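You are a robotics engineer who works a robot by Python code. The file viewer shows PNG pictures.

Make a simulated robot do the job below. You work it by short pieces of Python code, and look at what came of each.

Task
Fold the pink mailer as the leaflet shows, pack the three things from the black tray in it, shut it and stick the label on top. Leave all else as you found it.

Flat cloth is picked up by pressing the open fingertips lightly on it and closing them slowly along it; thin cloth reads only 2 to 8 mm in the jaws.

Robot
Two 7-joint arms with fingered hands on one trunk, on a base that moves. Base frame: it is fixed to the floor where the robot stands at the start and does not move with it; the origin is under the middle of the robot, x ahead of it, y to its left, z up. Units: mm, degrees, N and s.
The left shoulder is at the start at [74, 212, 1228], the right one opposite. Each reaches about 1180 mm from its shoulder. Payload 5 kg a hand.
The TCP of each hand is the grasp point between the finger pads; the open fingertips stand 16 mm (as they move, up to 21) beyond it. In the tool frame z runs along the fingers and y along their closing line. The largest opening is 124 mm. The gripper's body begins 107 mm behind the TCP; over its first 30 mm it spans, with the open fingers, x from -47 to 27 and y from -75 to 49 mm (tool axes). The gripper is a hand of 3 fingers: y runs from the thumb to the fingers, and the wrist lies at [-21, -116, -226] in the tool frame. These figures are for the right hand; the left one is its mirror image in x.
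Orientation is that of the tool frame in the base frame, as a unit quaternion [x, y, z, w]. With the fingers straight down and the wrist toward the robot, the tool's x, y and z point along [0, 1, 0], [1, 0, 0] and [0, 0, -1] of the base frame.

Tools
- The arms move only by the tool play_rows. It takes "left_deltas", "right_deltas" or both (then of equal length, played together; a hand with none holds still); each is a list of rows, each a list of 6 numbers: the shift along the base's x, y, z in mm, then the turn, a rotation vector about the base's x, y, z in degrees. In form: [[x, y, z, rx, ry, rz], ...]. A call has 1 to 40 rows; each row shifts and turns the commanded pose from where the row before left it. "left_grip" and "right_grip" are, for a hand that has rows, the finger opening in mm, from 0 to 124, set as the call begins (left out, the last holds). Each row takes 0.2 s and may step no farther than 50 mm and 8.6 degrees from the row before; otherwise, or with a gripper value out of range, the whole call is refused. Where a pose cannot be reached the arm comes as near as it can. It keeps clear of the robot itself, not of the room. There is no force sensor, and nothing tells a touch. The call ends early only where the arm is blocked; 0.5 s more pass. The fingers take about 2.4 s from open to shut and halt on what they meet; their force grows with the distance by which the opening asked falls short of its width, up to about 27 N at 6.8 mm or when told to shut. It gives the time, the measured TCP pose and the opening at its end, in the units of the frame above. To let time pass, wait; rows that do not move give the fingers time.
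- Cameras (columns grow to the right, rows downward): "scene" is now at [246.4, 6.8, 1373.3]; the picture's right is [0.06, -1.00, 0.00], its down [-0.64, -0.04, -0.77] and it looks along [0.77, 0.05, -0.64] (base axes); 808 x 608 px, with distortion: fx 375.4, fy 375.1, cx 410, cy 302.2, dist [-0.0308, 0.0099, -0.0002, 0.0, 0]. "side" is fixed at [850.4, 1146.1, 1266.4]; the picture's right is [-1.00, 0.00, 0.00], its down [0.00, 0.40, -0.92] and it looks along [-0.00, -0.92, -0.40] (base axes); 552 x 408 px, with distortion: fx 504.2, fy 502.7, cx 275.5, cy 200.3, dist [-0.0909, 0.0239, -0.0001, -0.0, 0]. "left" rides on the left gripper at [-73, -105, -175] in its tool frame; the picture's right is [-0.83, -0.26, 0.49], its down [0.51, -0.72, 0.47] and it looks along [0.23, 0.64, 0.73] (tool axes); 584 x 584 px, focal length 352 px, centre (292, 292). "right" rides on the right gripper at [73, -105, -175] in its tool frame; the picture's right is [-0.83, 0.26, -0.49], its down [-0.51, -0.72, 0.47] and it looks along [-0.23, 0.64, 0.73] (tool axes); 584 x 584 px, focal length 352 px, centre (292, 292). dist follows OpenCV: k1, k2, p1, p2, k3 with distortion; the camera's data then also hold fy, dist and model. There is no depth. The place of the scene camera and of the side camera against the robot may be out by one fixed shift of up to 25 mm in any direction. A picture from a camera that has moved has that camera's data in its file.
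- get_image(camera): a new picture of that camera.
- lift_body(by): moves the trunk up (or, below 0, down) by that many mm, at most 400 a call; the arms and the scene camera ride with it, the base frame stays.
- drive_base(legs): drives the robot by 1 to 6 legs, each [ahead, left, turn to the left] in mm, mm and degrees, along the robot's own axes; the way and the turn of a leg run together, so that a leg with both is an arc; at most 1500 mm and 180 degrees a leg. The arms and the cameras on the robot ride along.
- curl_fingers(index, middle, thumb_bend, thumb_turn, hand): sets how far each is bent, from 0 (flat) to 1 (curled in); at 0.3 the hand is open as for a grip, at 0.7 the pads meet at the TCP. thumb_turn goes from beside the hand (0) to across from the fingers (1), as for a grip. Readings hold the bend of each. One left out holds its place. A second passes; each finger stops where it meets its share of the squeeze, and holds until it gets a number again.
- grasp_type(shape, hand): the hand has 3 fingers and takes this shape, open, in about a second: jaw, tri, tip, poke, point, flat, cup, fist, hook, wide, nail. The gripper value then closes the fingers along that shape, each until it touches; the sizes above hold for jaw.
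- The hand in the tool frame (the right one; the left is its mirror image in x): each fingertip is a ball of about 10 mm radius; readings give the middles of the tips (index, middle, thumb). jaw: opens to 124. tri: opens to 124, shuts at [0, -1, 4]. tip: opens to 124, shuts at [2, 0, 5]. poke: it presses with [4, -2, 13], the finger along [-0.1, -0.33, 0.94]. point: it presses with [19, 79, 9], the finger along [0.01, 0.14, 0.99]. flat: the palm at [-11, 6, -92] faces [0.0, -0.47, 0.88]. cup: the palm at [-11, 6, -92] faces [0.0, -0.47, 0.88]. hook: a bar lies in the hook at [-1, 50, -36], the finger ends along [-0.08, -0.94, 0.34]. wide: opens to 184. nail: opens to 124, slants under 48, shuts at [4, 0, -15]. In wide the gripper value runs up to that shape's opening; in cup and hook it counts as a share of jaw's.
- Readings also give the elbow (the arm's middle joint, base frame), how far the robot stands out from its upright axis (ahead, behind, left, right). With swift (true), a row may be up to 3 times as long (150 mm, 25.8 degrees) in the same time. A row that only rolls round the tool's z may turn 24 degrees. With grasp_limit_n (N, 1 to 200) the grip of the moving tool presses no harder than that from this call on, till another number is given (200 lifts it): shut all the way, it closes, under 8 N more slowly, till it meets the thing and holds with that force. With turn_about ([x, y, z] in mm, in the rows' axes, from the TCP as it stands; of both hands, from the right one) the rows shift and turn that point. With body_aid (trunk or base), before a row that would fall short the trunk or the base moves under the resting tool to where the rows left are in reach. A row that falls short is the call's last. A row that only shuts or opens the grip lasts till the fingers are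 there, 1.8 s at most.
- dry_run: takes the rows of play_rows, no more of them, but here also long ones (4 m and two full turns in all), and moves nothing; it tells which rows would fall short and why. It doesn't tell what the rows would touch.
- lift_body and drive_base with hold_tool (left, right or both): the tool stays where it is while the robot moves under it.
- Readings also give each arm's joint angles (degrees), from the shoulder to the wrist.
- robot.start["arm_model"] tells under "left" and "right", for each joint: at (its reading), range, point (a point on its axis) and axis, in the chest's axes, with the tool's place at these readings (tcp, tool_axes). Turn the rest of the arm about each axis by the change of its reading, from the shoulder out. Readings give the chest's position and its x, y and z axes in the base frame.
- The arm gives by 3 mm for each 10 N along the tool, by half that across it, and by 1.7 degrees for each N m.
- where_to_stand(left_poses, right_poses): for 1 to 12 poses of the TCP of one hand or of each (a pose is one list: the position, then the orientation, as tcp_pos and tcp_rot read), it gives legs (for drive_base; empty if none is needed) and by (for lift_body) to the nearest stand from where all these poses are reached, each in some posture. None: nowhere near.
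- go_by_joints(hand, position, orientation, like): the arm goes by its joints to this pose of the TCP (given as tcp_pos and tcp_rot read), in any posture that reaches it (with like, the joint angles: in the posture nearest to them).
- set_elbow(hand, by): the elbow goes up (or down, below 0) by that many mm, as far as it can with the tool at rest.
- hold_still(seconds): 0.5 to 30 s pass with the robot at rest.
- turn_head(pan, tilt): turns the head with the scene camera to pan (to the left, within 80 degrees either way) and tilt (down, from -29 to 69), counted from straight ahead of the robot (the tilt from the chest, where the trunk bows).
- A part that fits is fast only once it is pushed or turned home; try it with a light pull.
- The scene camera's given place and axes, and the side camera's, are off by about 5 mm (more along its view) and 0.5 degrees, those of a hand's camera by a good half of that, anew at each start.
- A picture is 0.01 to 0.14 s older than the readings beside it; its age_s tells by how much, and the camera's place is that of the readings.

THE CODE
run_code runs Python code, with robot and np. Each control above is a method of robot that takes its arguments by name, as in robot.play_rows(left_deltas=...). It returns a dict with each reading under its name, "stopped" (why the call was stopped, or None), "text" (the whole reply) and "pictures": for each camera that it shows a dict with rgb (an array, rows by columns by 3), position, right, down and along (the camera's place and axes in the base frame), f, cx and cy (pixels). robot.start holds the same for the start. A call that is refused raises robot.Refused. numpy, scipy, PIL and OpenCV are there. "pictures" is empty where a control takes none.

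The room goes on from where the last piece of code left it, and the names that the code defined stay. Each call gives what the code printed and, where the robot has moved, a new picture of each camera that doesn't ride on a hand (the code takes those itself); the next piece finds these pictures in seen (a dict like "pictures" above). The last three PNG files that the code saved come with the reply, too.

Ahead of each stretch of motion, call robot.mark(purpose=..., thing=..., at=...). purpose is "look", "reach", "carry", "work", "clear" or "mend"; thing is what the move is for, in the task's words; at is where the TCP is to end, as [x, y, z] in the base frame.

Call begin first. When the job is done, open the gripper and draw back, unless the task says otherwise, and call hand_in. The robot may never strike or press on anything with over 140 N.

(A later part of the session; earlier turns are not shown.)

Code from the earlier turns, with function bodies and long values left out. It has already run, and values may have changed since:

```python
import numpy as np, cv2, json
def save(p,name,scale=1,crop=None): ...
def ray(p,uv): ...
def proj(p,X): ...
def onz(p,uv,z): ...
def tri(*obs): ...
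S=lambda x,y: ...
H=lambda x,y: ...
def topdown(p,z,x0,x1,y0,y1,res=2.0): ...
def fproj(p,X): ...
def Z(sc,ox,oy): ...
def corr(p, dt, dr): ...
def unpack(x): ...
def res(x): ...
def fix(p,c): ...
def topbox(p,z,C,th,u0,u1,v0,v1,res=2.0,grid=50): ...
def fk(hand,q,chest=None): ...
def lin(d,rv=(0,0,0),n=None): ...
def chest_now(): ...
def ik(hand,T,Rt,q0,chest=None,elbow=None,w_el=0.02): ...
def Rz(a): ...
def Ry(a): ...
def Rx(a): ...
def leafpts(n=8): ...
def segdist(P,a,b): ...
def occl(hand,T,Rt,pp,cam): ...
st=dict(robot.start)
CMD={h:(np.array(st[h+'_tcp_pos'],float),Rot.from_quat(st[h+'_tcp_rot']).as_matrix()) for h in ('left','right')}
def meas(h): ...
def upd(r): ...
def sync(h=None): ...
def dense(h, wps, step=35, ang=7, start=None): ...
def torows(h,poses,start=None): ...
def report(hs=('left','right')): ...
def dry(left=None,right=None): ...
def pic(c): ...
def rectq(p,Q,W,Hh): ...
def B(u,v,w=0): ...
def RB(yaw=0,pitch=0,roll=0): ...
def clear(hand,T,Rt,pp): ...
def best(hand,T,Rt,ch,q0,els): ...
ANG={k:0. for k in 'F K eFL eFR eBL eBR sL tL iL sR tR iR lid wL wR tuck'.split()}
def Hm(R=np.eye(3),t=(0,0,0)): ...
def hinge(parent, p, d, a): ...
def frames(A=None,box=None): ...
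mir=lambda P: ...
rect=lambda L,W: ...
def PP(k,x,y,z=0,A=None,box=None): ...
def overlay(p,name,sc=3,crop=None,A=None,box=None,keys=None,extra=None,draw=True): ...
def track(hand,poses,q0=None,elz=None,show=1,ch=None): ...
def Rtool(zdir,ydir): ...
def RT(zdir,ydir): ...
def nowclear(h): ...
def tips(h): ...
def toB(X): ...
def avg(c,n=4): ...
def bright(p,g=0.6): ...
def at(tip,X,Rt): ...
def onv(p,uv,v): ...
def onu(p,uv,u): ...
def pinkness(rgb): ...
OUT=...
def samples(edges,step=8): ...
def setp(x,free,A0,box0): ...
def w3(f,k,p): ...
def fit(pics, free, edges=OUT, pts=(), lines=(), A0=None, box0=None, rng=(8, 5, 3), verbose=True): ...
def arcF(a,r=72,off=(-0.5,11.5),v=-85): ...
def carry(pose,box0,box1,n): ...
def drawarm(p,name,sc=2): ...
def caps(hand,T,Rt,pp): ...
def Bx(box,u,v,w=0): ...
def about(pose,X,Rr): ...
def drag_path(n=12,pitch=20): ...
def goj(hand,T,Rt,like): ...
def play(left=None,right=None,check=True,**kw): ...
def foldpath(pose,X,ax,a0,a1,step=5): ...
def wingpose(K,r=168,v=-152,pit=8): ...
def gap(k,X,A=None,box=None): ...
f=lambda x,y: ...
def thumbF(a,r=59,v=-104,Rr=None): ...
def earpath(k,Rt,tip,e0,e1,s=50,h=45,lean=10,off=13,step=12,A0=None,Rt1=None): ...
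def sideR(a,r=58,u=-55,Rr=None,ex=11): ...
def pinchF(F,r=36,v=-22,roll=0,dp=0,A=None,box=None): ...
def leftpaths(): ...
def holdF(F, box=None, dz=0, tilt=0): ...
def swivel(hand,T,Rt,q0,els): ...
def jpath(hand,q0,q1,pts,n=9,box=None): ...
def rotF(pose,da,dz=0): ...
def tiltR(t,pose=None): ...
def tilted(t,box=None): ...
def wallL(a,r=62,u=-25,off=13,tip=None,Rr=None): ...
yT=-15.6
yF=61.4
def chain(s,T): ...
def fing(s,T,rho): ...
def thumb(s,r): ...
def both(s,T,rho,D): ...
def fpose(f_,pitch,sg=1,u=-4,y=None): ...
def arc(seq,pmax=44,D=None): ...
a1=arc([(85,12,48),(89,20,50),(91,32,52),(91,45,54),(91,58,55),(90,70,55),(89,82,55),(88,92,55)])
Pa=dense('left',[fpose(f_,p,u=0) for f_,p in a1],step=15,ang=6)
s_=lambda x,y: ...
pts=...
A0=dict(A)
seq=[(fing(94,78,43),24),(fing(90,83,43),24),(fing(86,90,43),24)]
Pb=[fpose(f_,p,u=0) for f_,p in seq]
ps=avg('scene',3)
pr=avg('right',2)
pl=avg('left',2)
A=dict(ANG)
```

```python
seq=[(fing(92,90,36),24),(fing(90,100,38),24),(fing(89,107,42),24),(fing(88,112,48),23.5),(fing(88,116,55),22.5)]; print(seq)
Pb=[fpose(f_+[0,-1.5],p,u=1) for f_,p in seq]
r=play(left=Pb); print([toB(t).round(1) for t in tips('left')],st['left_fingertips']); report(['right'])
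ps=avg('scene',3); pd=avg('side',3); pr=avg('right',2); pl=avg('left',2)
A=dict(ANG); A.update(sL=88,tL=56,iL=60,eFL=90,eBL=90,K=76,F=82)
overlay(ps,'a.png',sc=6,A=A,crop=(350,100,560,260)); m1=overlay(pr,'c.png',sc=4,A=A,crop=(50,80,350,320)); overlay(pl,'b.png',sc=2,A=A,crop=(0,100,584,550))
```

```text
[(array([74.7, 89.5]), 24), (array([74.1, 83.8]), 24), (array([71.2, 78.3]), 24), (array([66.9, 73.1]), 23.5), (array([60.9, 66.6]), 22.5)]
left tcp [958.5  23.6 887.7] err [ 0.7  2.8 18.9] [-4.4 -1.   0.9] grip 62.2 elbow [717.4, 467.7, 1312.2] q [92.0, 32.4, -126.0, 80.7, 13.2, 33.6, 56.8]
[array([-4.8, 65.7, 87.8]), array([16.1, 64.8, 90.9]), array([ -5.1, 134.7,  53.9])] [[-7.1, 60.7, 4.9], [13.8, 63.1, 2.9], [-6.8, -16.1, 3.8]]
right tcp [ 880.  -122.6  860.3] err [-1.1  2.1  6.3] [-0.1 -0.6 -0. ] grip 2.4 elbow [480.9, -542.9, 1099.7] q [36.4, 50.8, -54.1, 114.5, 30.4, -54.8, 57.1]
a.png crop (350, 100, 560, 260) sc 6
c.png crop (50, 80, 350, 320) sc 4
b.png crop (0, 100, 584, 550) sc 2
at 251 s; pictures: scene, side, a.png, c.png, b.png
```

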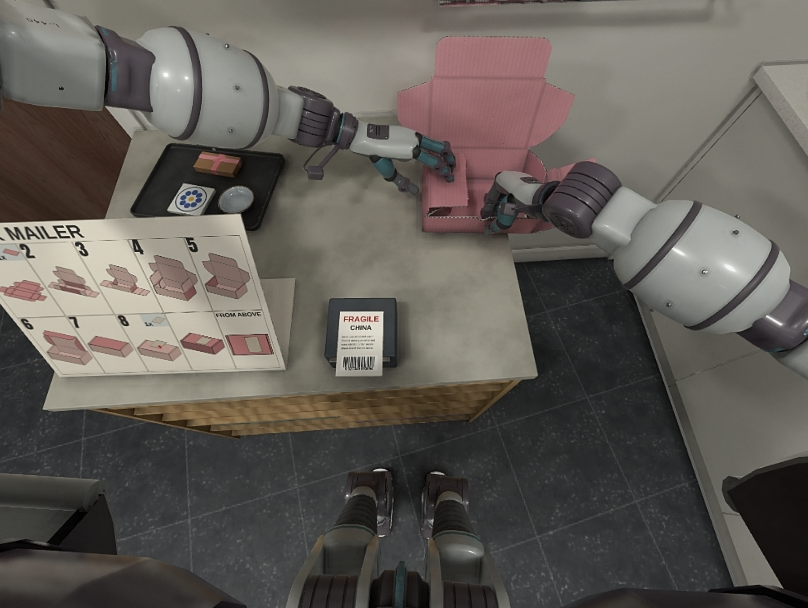

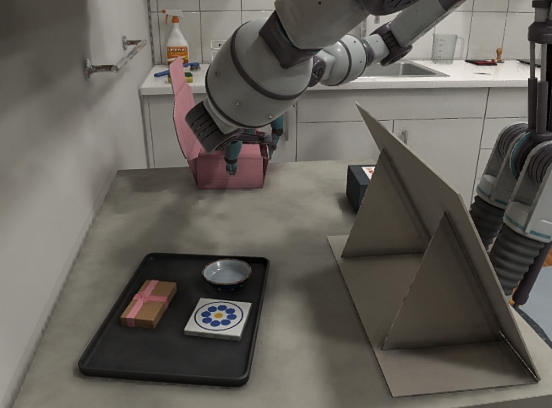

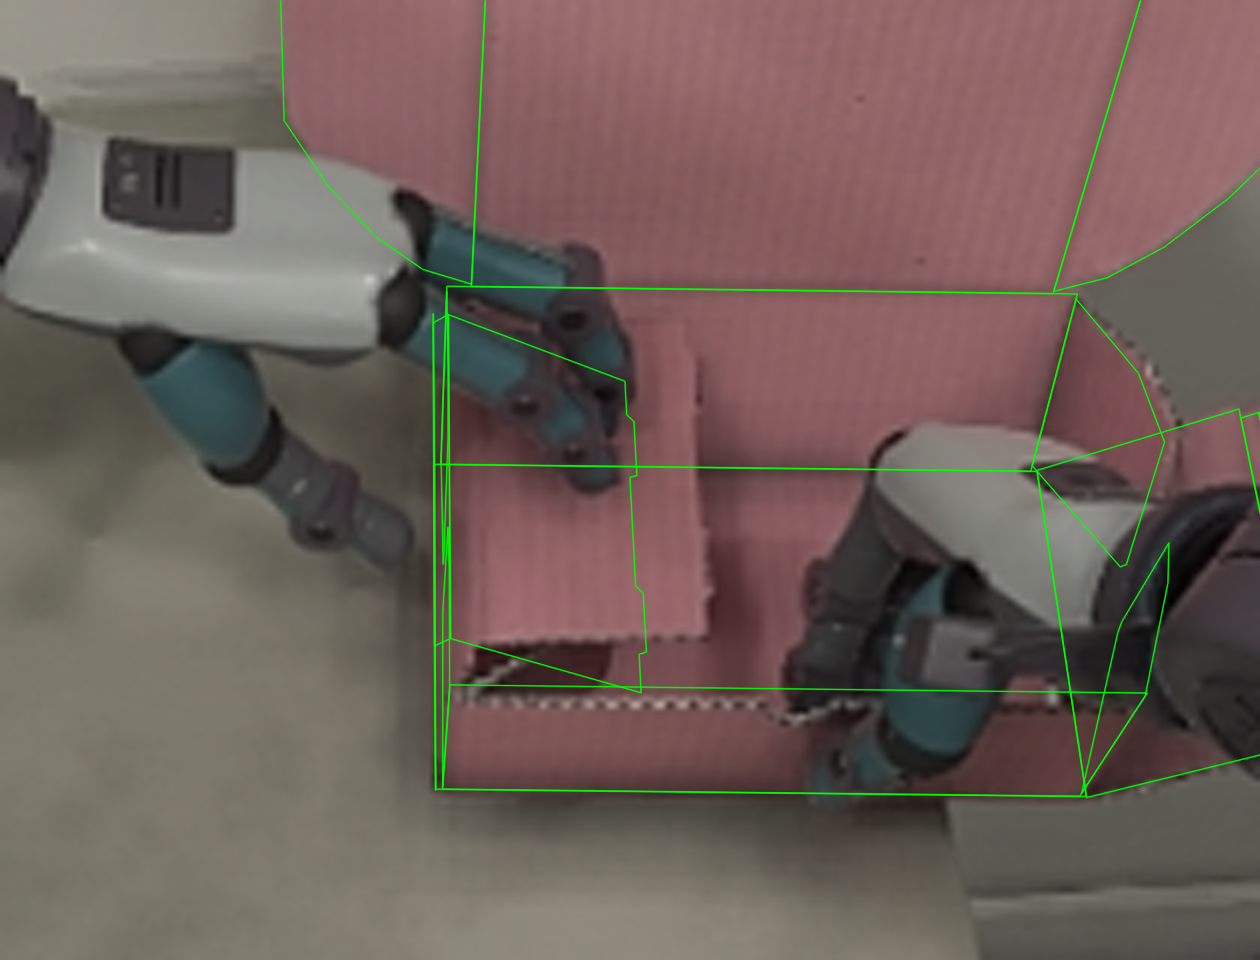

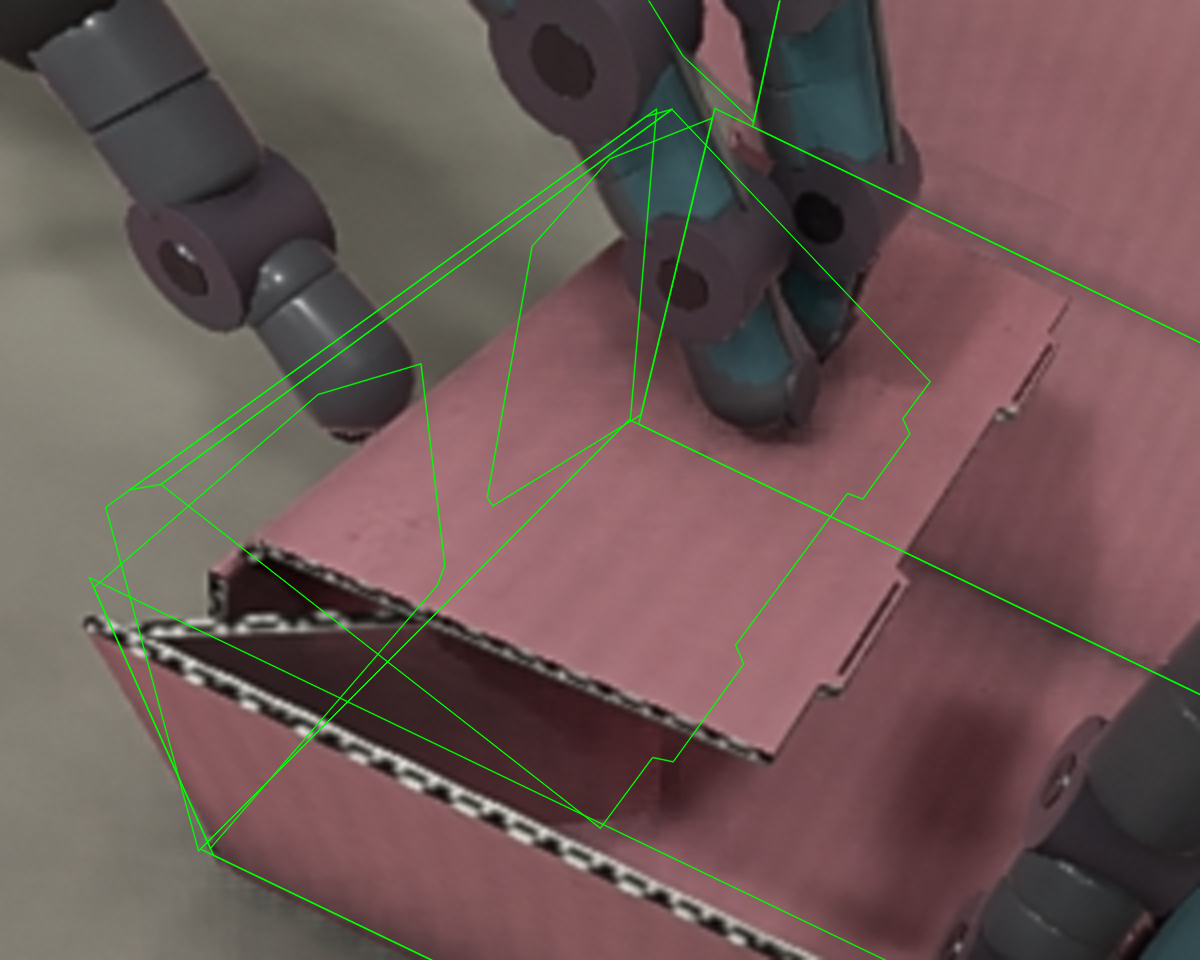

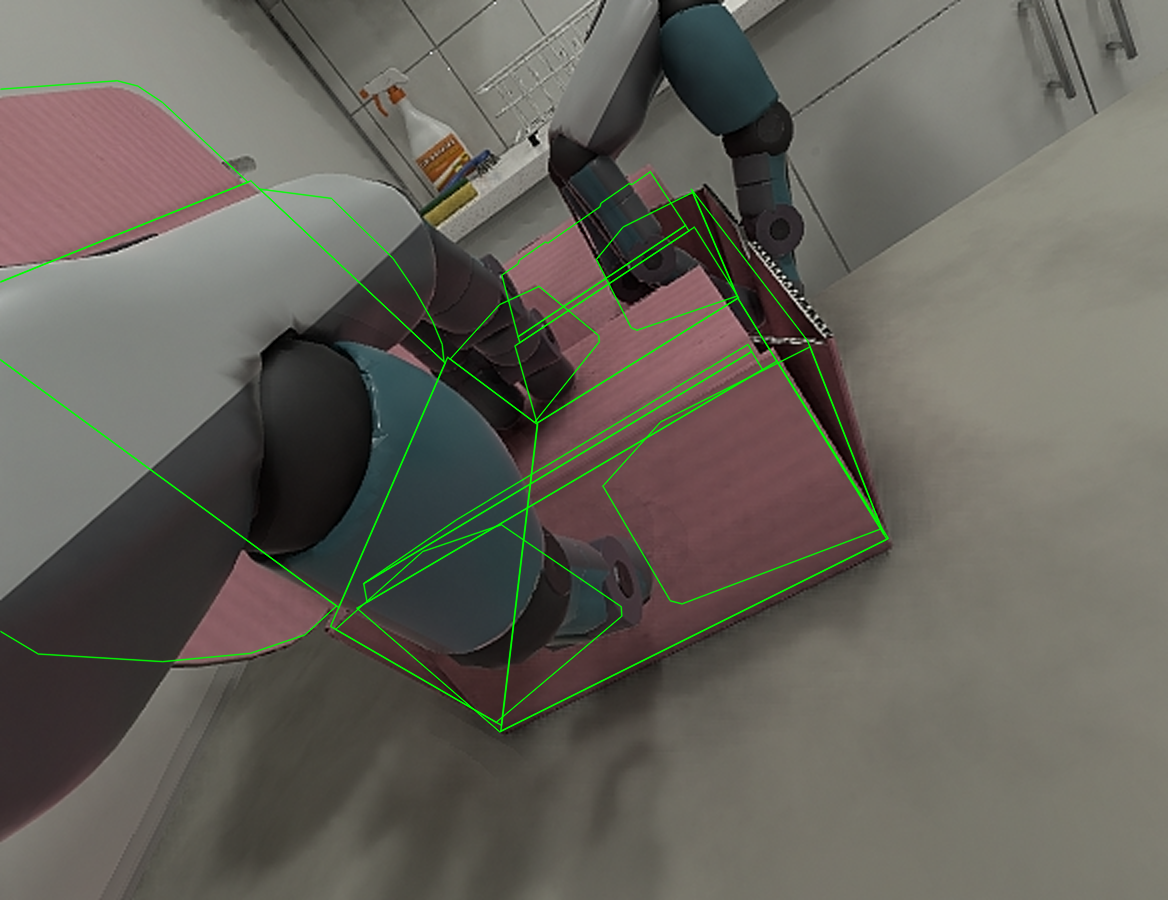

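```python
robot.mark(purpose='mend',thing="mailer's left inner wall",at=[float(x) for x in fpose((90,121),30)[0]])
Lb=[fpose(f_,p,u=1) for f_,p in (((63,78),23),((67,90),24),((73,101),25),((80,110),27),((87,117),29),((92,121),30))]
Hp=CMD['right']
Rw=[Hp]*5+[rotF(Hp,a,dz=-a/11) for a in (3,6,9,11)]
r=play(left=Lb,right=Rw); print([toB(t).round(1) for t in tips('left')],st['left_fingertips'],nowclear('left'))
ps=avg('scene',3); pd=avg('side',3); pr=avg('right',2); pl=avg('left',2)
A=dict(ANG); A.update(sL=82,tL=28,iL=32,eFL=88,eBL=86,K=76,F=90)
overlay(ps,'a.png',sc=6,A=A,crop=(350,100,600,260)); m1=overlay(pr,'c.png',sc=2,A=A,crop=(0,0,584,584)); overlay(pl,'b.png',sc=2,A=A,crop=(0,100,584,550))
```

```text
left tcp [954.4  48.3 918. ] err [-2.2 -0.5  0.8] [-0.2 -0.3  0.2] grip 64.4 elbow [701.8, 492.3, 1324.9] q [93.5, 36.6, -125.2, 83.1, 13.0, 37.4, 56.7]
right tcp [ 887.8 -123.5  860.9] err [0.5 1.  7.5] [ 0.5 -0.7  0.1] grip 2.4 elbow [519.2, -531.8, 1108.4] q [42.3, 48.5, -55.2, 109.4, 44.4, -62.2, 51.6]
[array([ -9.4,  90.6, 122.6]), array([ 17.1,  92.8, 121. ]), array([ -8. , 159. ,  83.6])] [[-8.3, 62.6, 4.4], [18.2, 59.9, 4.9], [-6.8, -16.1, 3.8]] {'leaf': (96, 'bulb')}
a.png crop (350, 100, 600, 260) sc 6
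c.png crop (0, 0, 584, 584) sc 2
b.png crop (0, 100, 584, 550) sc 2
at 254 s; pictures: scene, side, a.png, c.png, b.png
```

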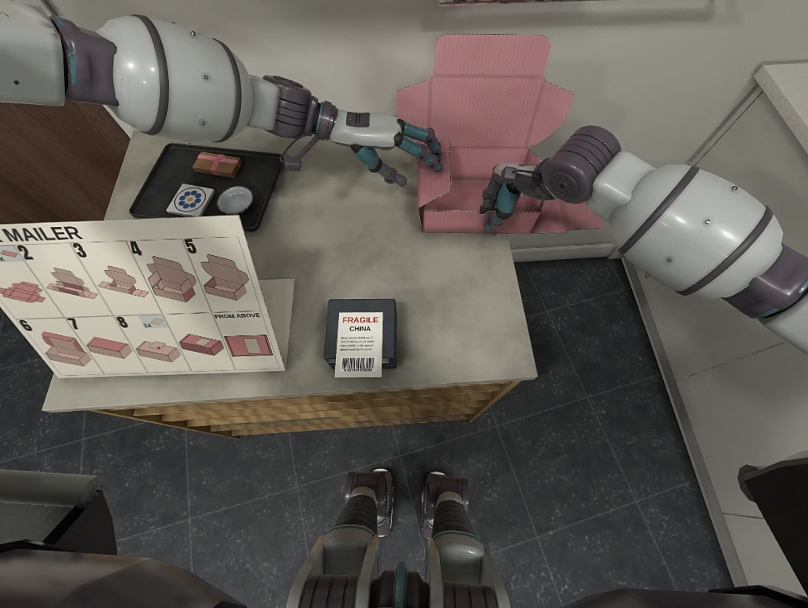

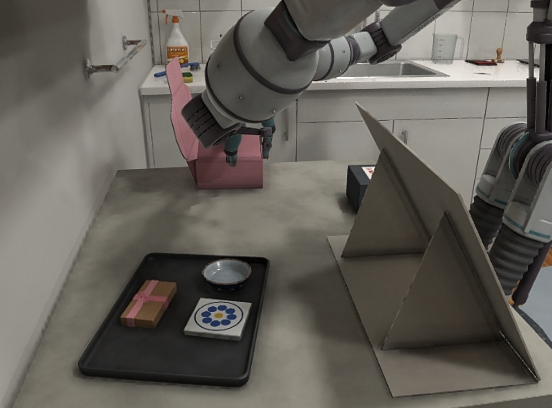

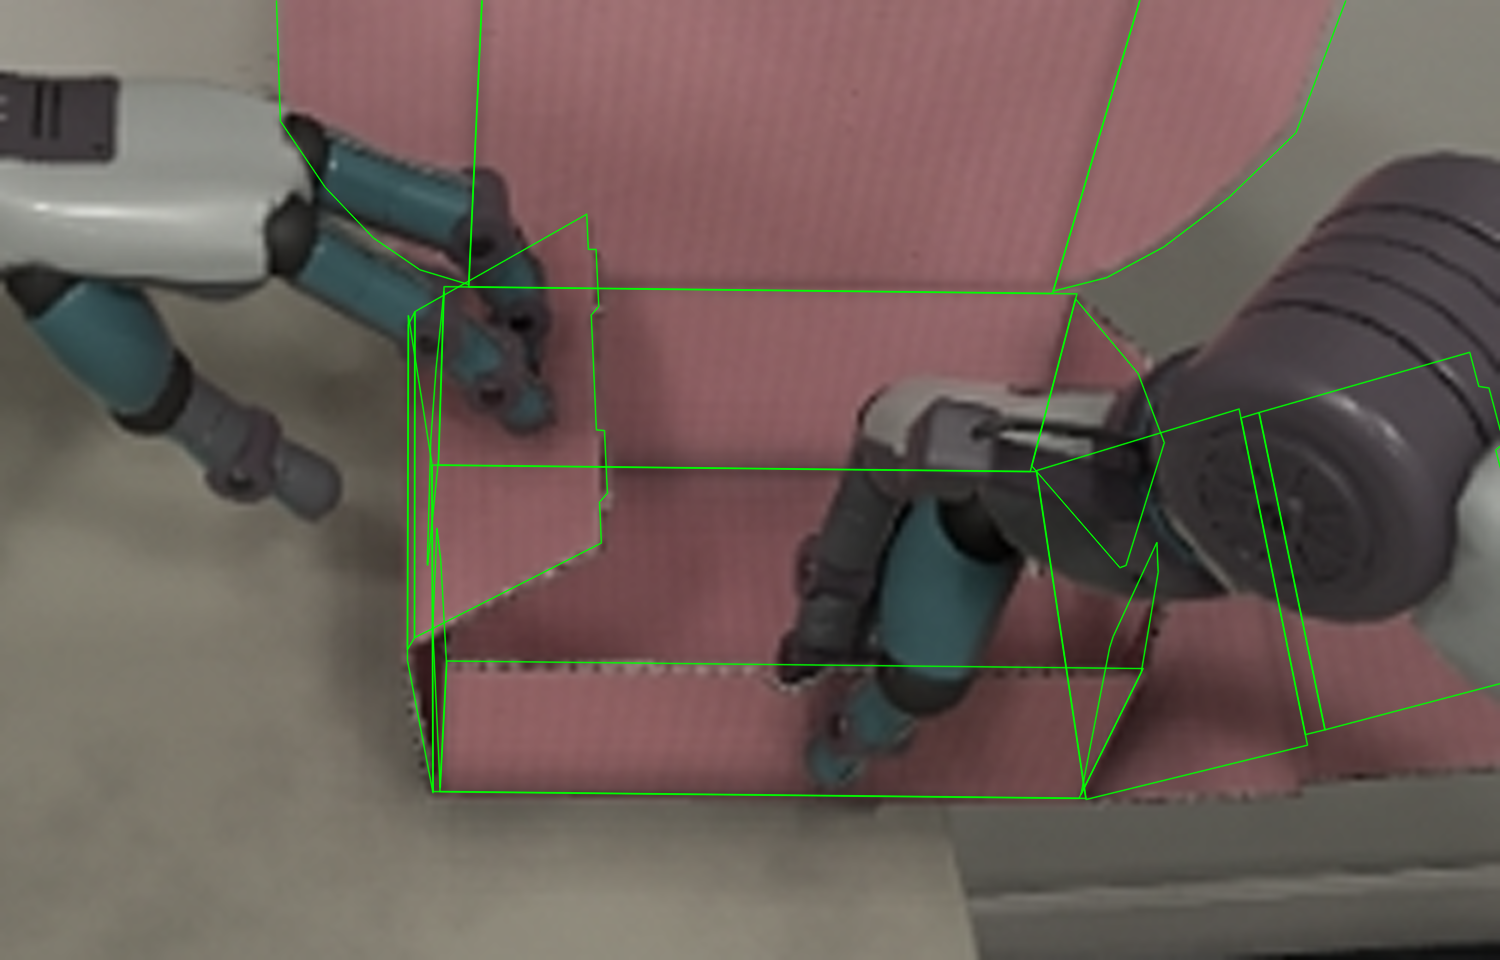

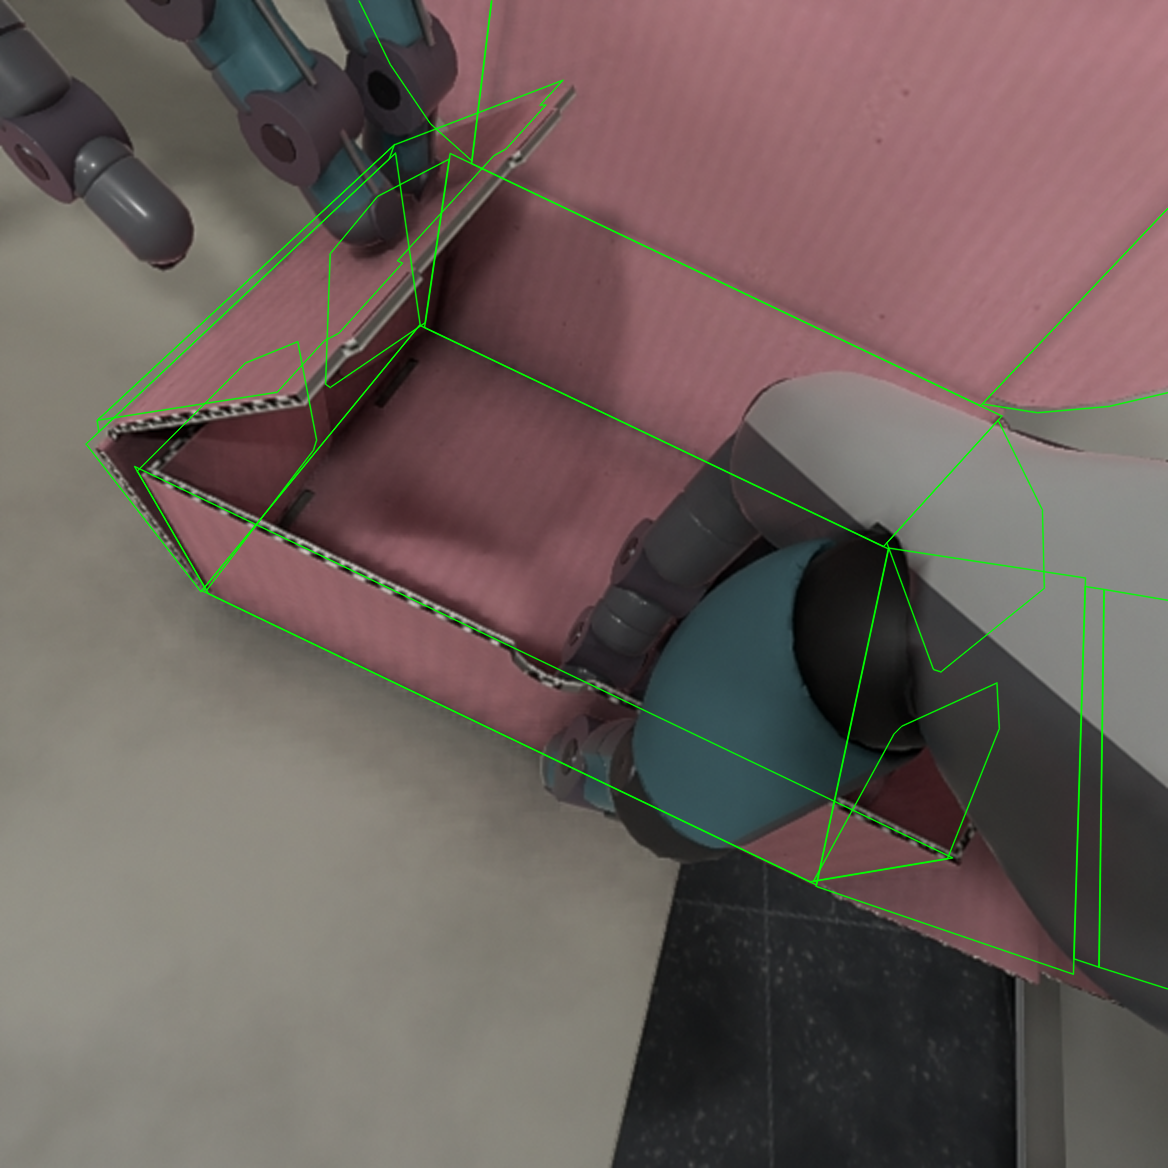

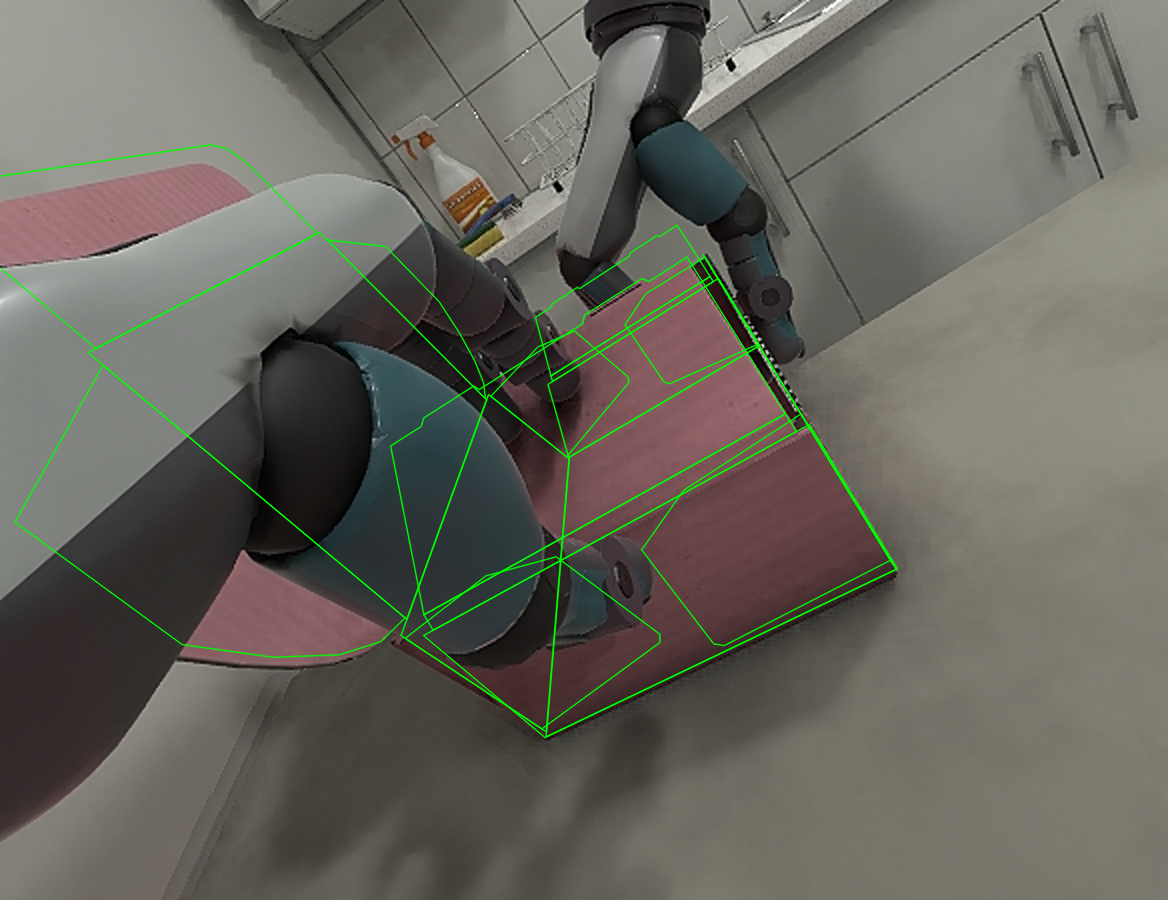

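```python
ANG.update(F=89,K=76,sR=6)
robot.mark(purpose='work',thing="mailer's left inner wall",at=[float(x) for x in B(-4,115.3,26)])
a1=arc([(82,68,55),(83,76,54),(83,85,53),(84,93,52),(84,102,52)],pmax=29)
Pb=[fpose(f_+[0,-1],p,u=1) for f_,p in a1]
r=play(left=Pb); print([toB(t).round(1) for t in tips('left')],st['left_fingertips']); report(['right'])
ps=avg('scene',3); pd=avg('side',3); pr=avg('right',2); pl=avg('left',2)
A=dict(ANG); A.update(sL=86,tL=46,iL=52,eFL=90,eBL=90)
overlay(ps,'a.png',sc=6,A=A,crop=(350,100,600,260)); m1=overlay(pr,'c.png',sc=4,A=A,crop=(20,30,320,320)); overlay(pl,'b.png',sc=2,A=A,crop=(0,100,584,550))
```

```text
82 68 [ 84. 117.] [152.  80.] 67 29
83 76 [ 78. 110.] [145.  73.] 64 29
83 85 [ 75. 102.] [142.  65.] 60 29
84 93 [71. 94.] [138.  56.] 54 29
84 102 [69. 85.] [136.  48.] 48 29
left tcp [955.1  25.7 889. ] err [-2.5 -0.6  7.7] [-2.2 -0.6  0. ] grip 64.4 elbow [708.9, 474.3, 1298.1] q [89.2, 34.1, -122.8, 79.7, 13.4, 37.5, 54.6]
[array([-11.1,  67.5,  94.4]), array([14.3, 69.5, 95.2]), array([ -8.6, 136.9,  54.2])] [[-9.4, 63.4, 5.1], [16.0, 62.0, 3.6], [-7.2, -16.8, 3.5]]
right tcp [ 887.7 -123.5  860.8] err [0.4 1.  7.4] [ 0.3 -0.8  0.2] grip 2.4 elbow [517.0, -530.5, 1107.8] q [42.2, 48.4, -55.3, 109.2, 44.5, -62.0, 51.5]
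a.png crop (350, 100, 600, 260) sc 6
c.png crop (20, 30, 320, 320) sc 4
b.png crop (0, 100, 584, 550) sc 2
at 256 s; pictures: scene, side, a.png, c.png, b.png
```

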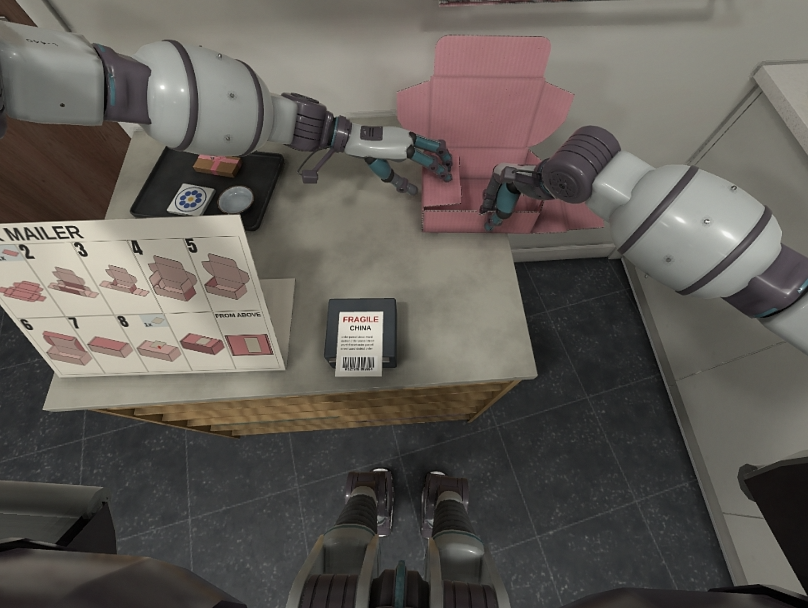

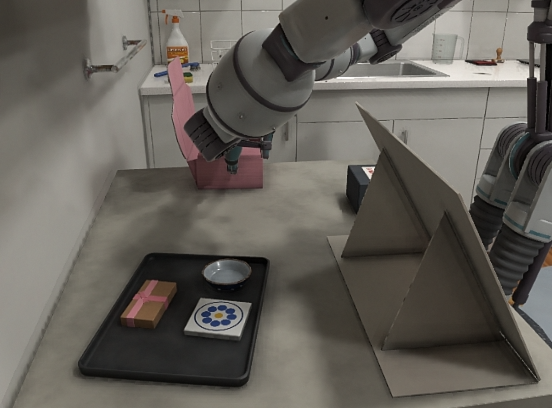

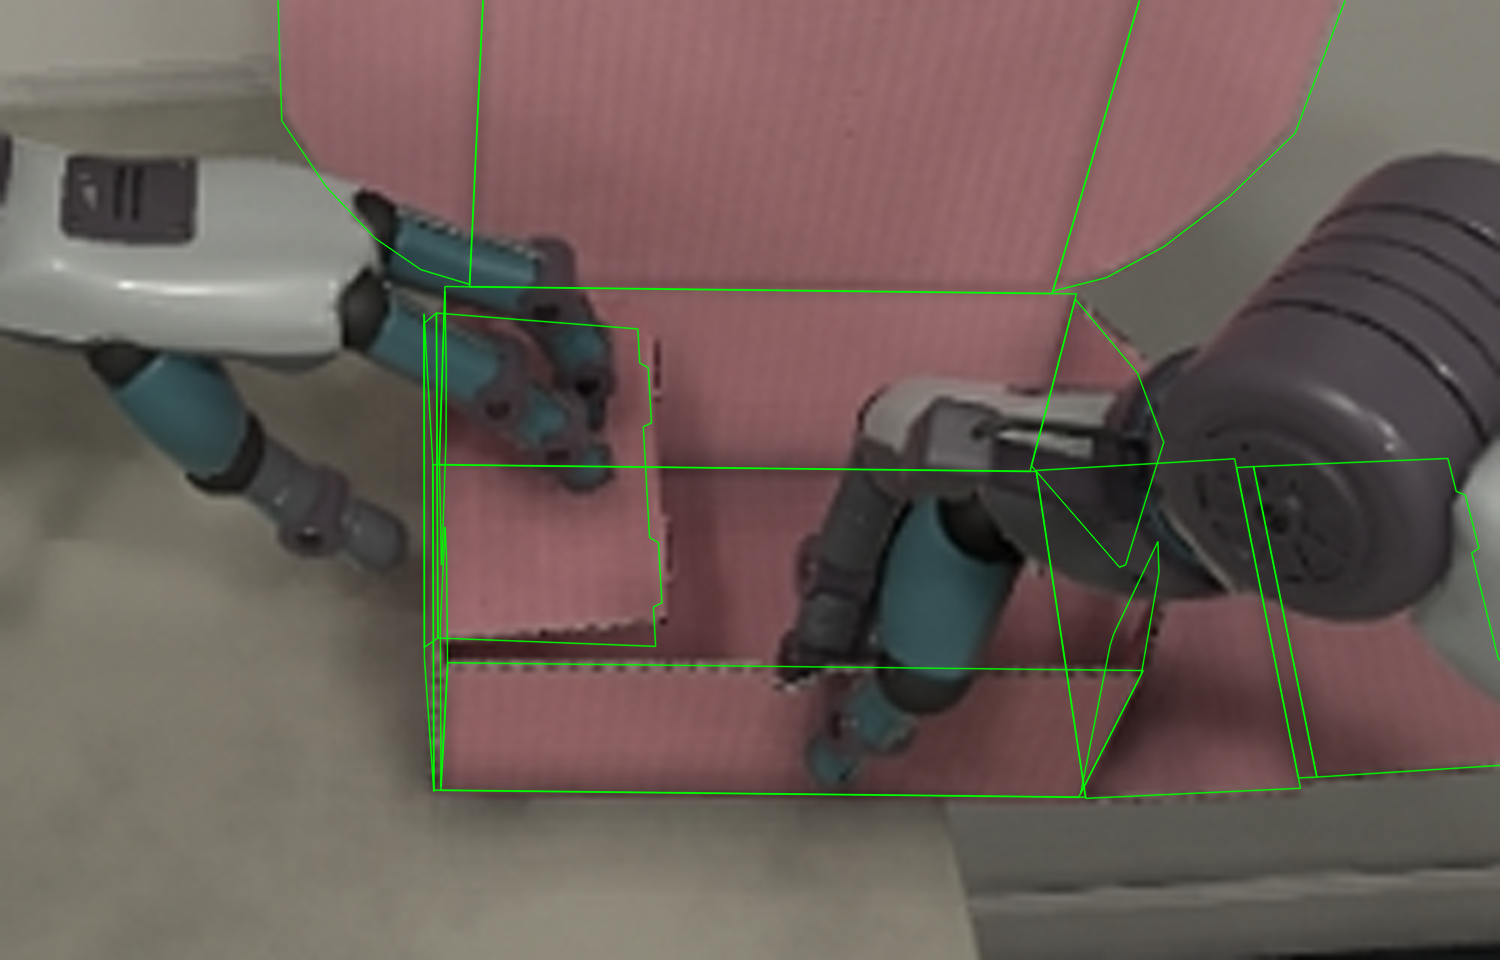

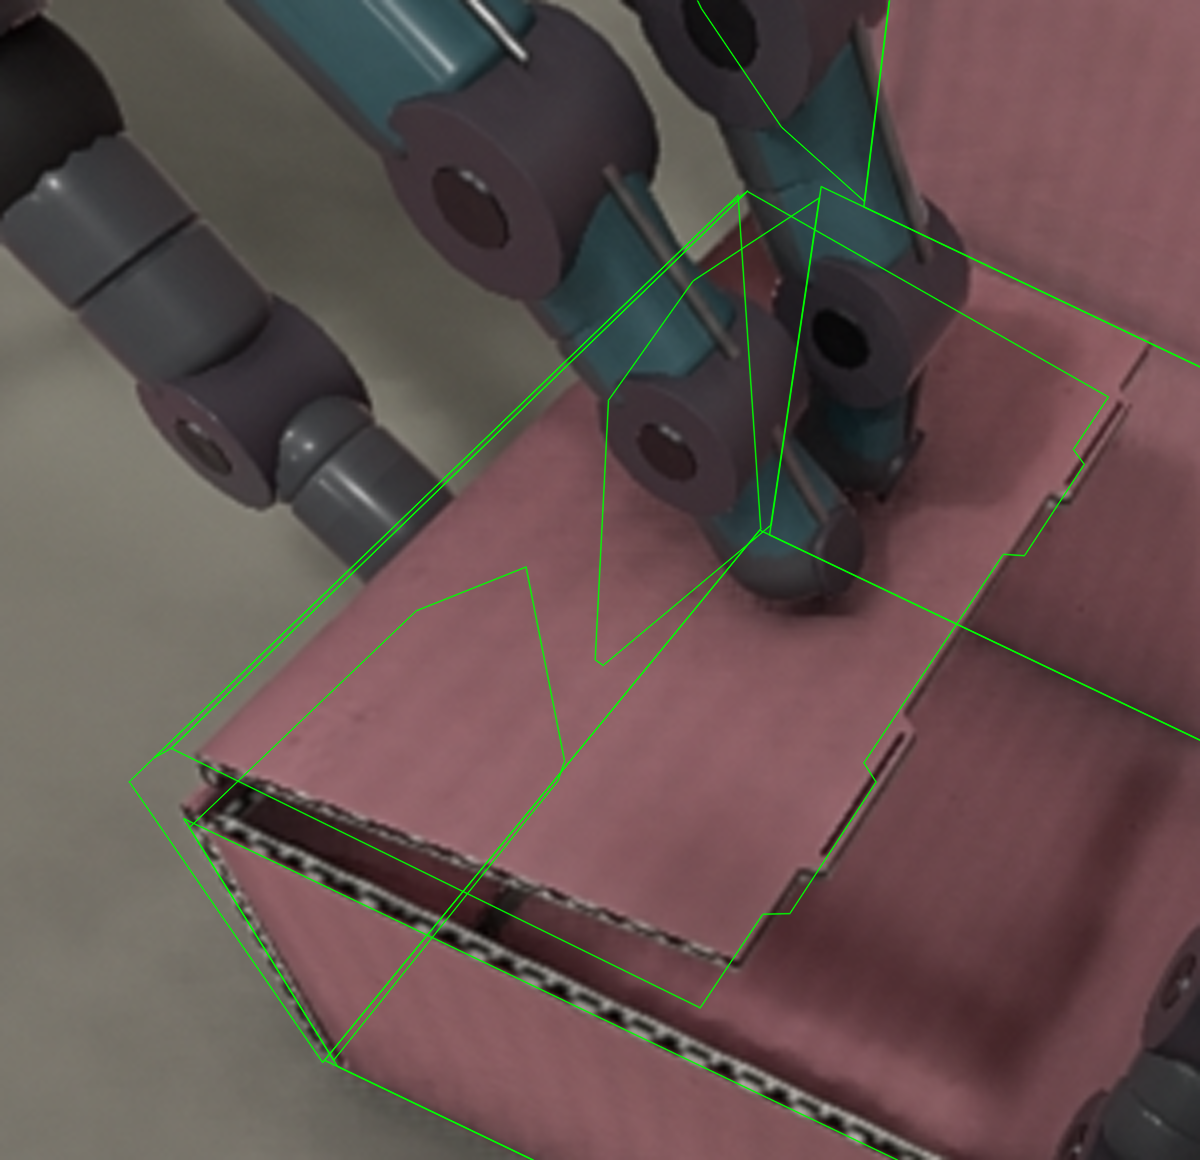

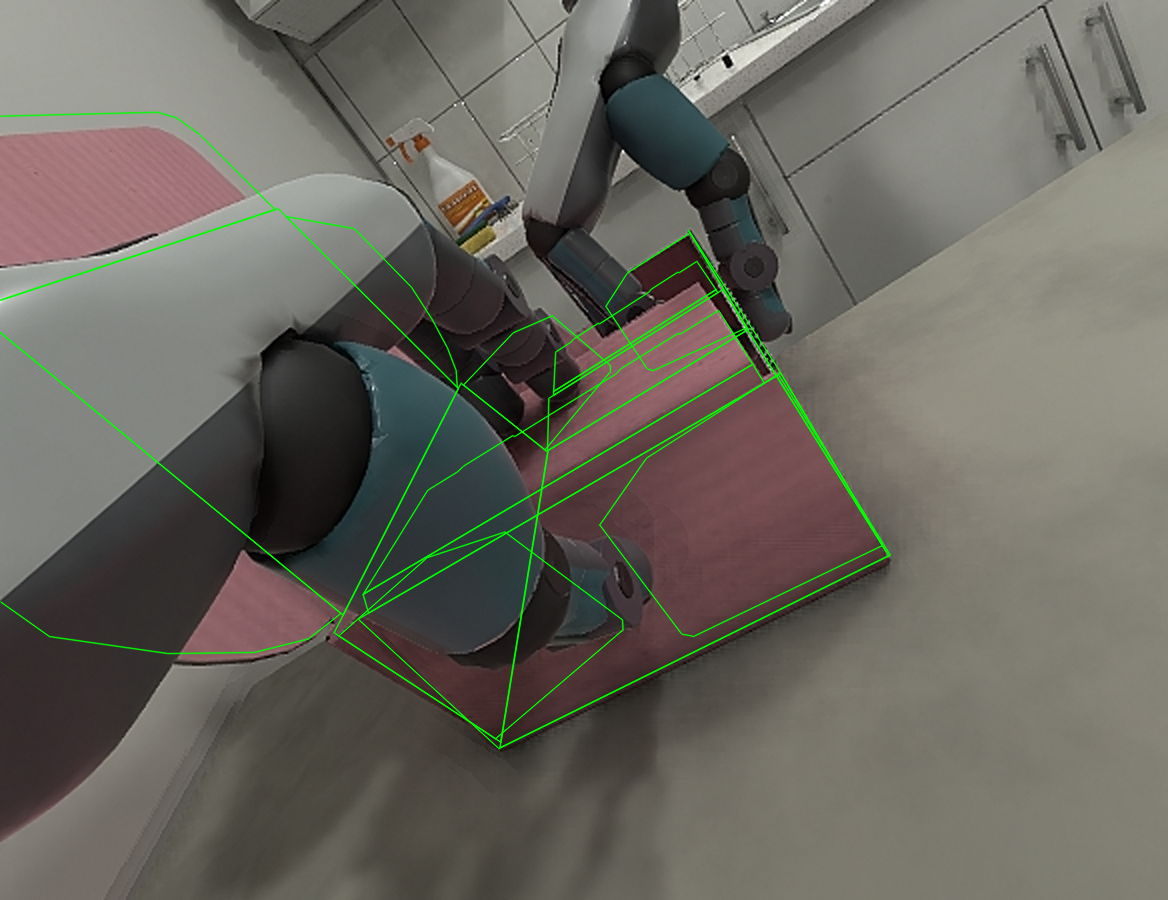

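```python
s_=m1
pts=[(pr,'sL',(76,77.5),s_(185,806)),(pr,'iL',(73,71.5),s_(738,962)),(pr,'iL',(73,-71.5),s_(1147,347)),(pr,'iL',(0,73),s_(208,764))]
E3={k:v for k,v in OUT.items() if k in('tuck','wL','wR')}
A0=dict(A); A0.update(sL=90,tL=40,iL=46)
A,box=fit([ps,pd,pl],['sL','tL','iL','K','lid'],A0=A0,edges=E3,pts=pts,rng=(8,5,3))
pd=avg('side',8); ps=avg('scene',8); pl=avg('left',4)
overlay(pd,'a.png',sc=10,A=A,crop=(160,110,280,200),keys=['K','eBL','sL','tL','lid']); overlay(pd,'b.png',sc=10,A=A,crop=(160,110,280,200),draw=False)
overlay(pl,'c.png',sc=8,A=A,crop=(120,370,270,490),draw=False)
```

```text
pose [962.3 -98.5 823. ] 2.6 {'sL': 91.9, 'tL': 17.8, 'iL': 65.3, 'K': 74.7, 'lid': 6.4} rms 0.6 [67, 44, 15]
a.png crop (160, 110, 280, 200) sc 10
b.png crop (160, 110, 280, 200) sc 10
c.png crop (120, 370, 270, 490) sc 8
at 256 s; pictures: a.png, b.png, c.png
```

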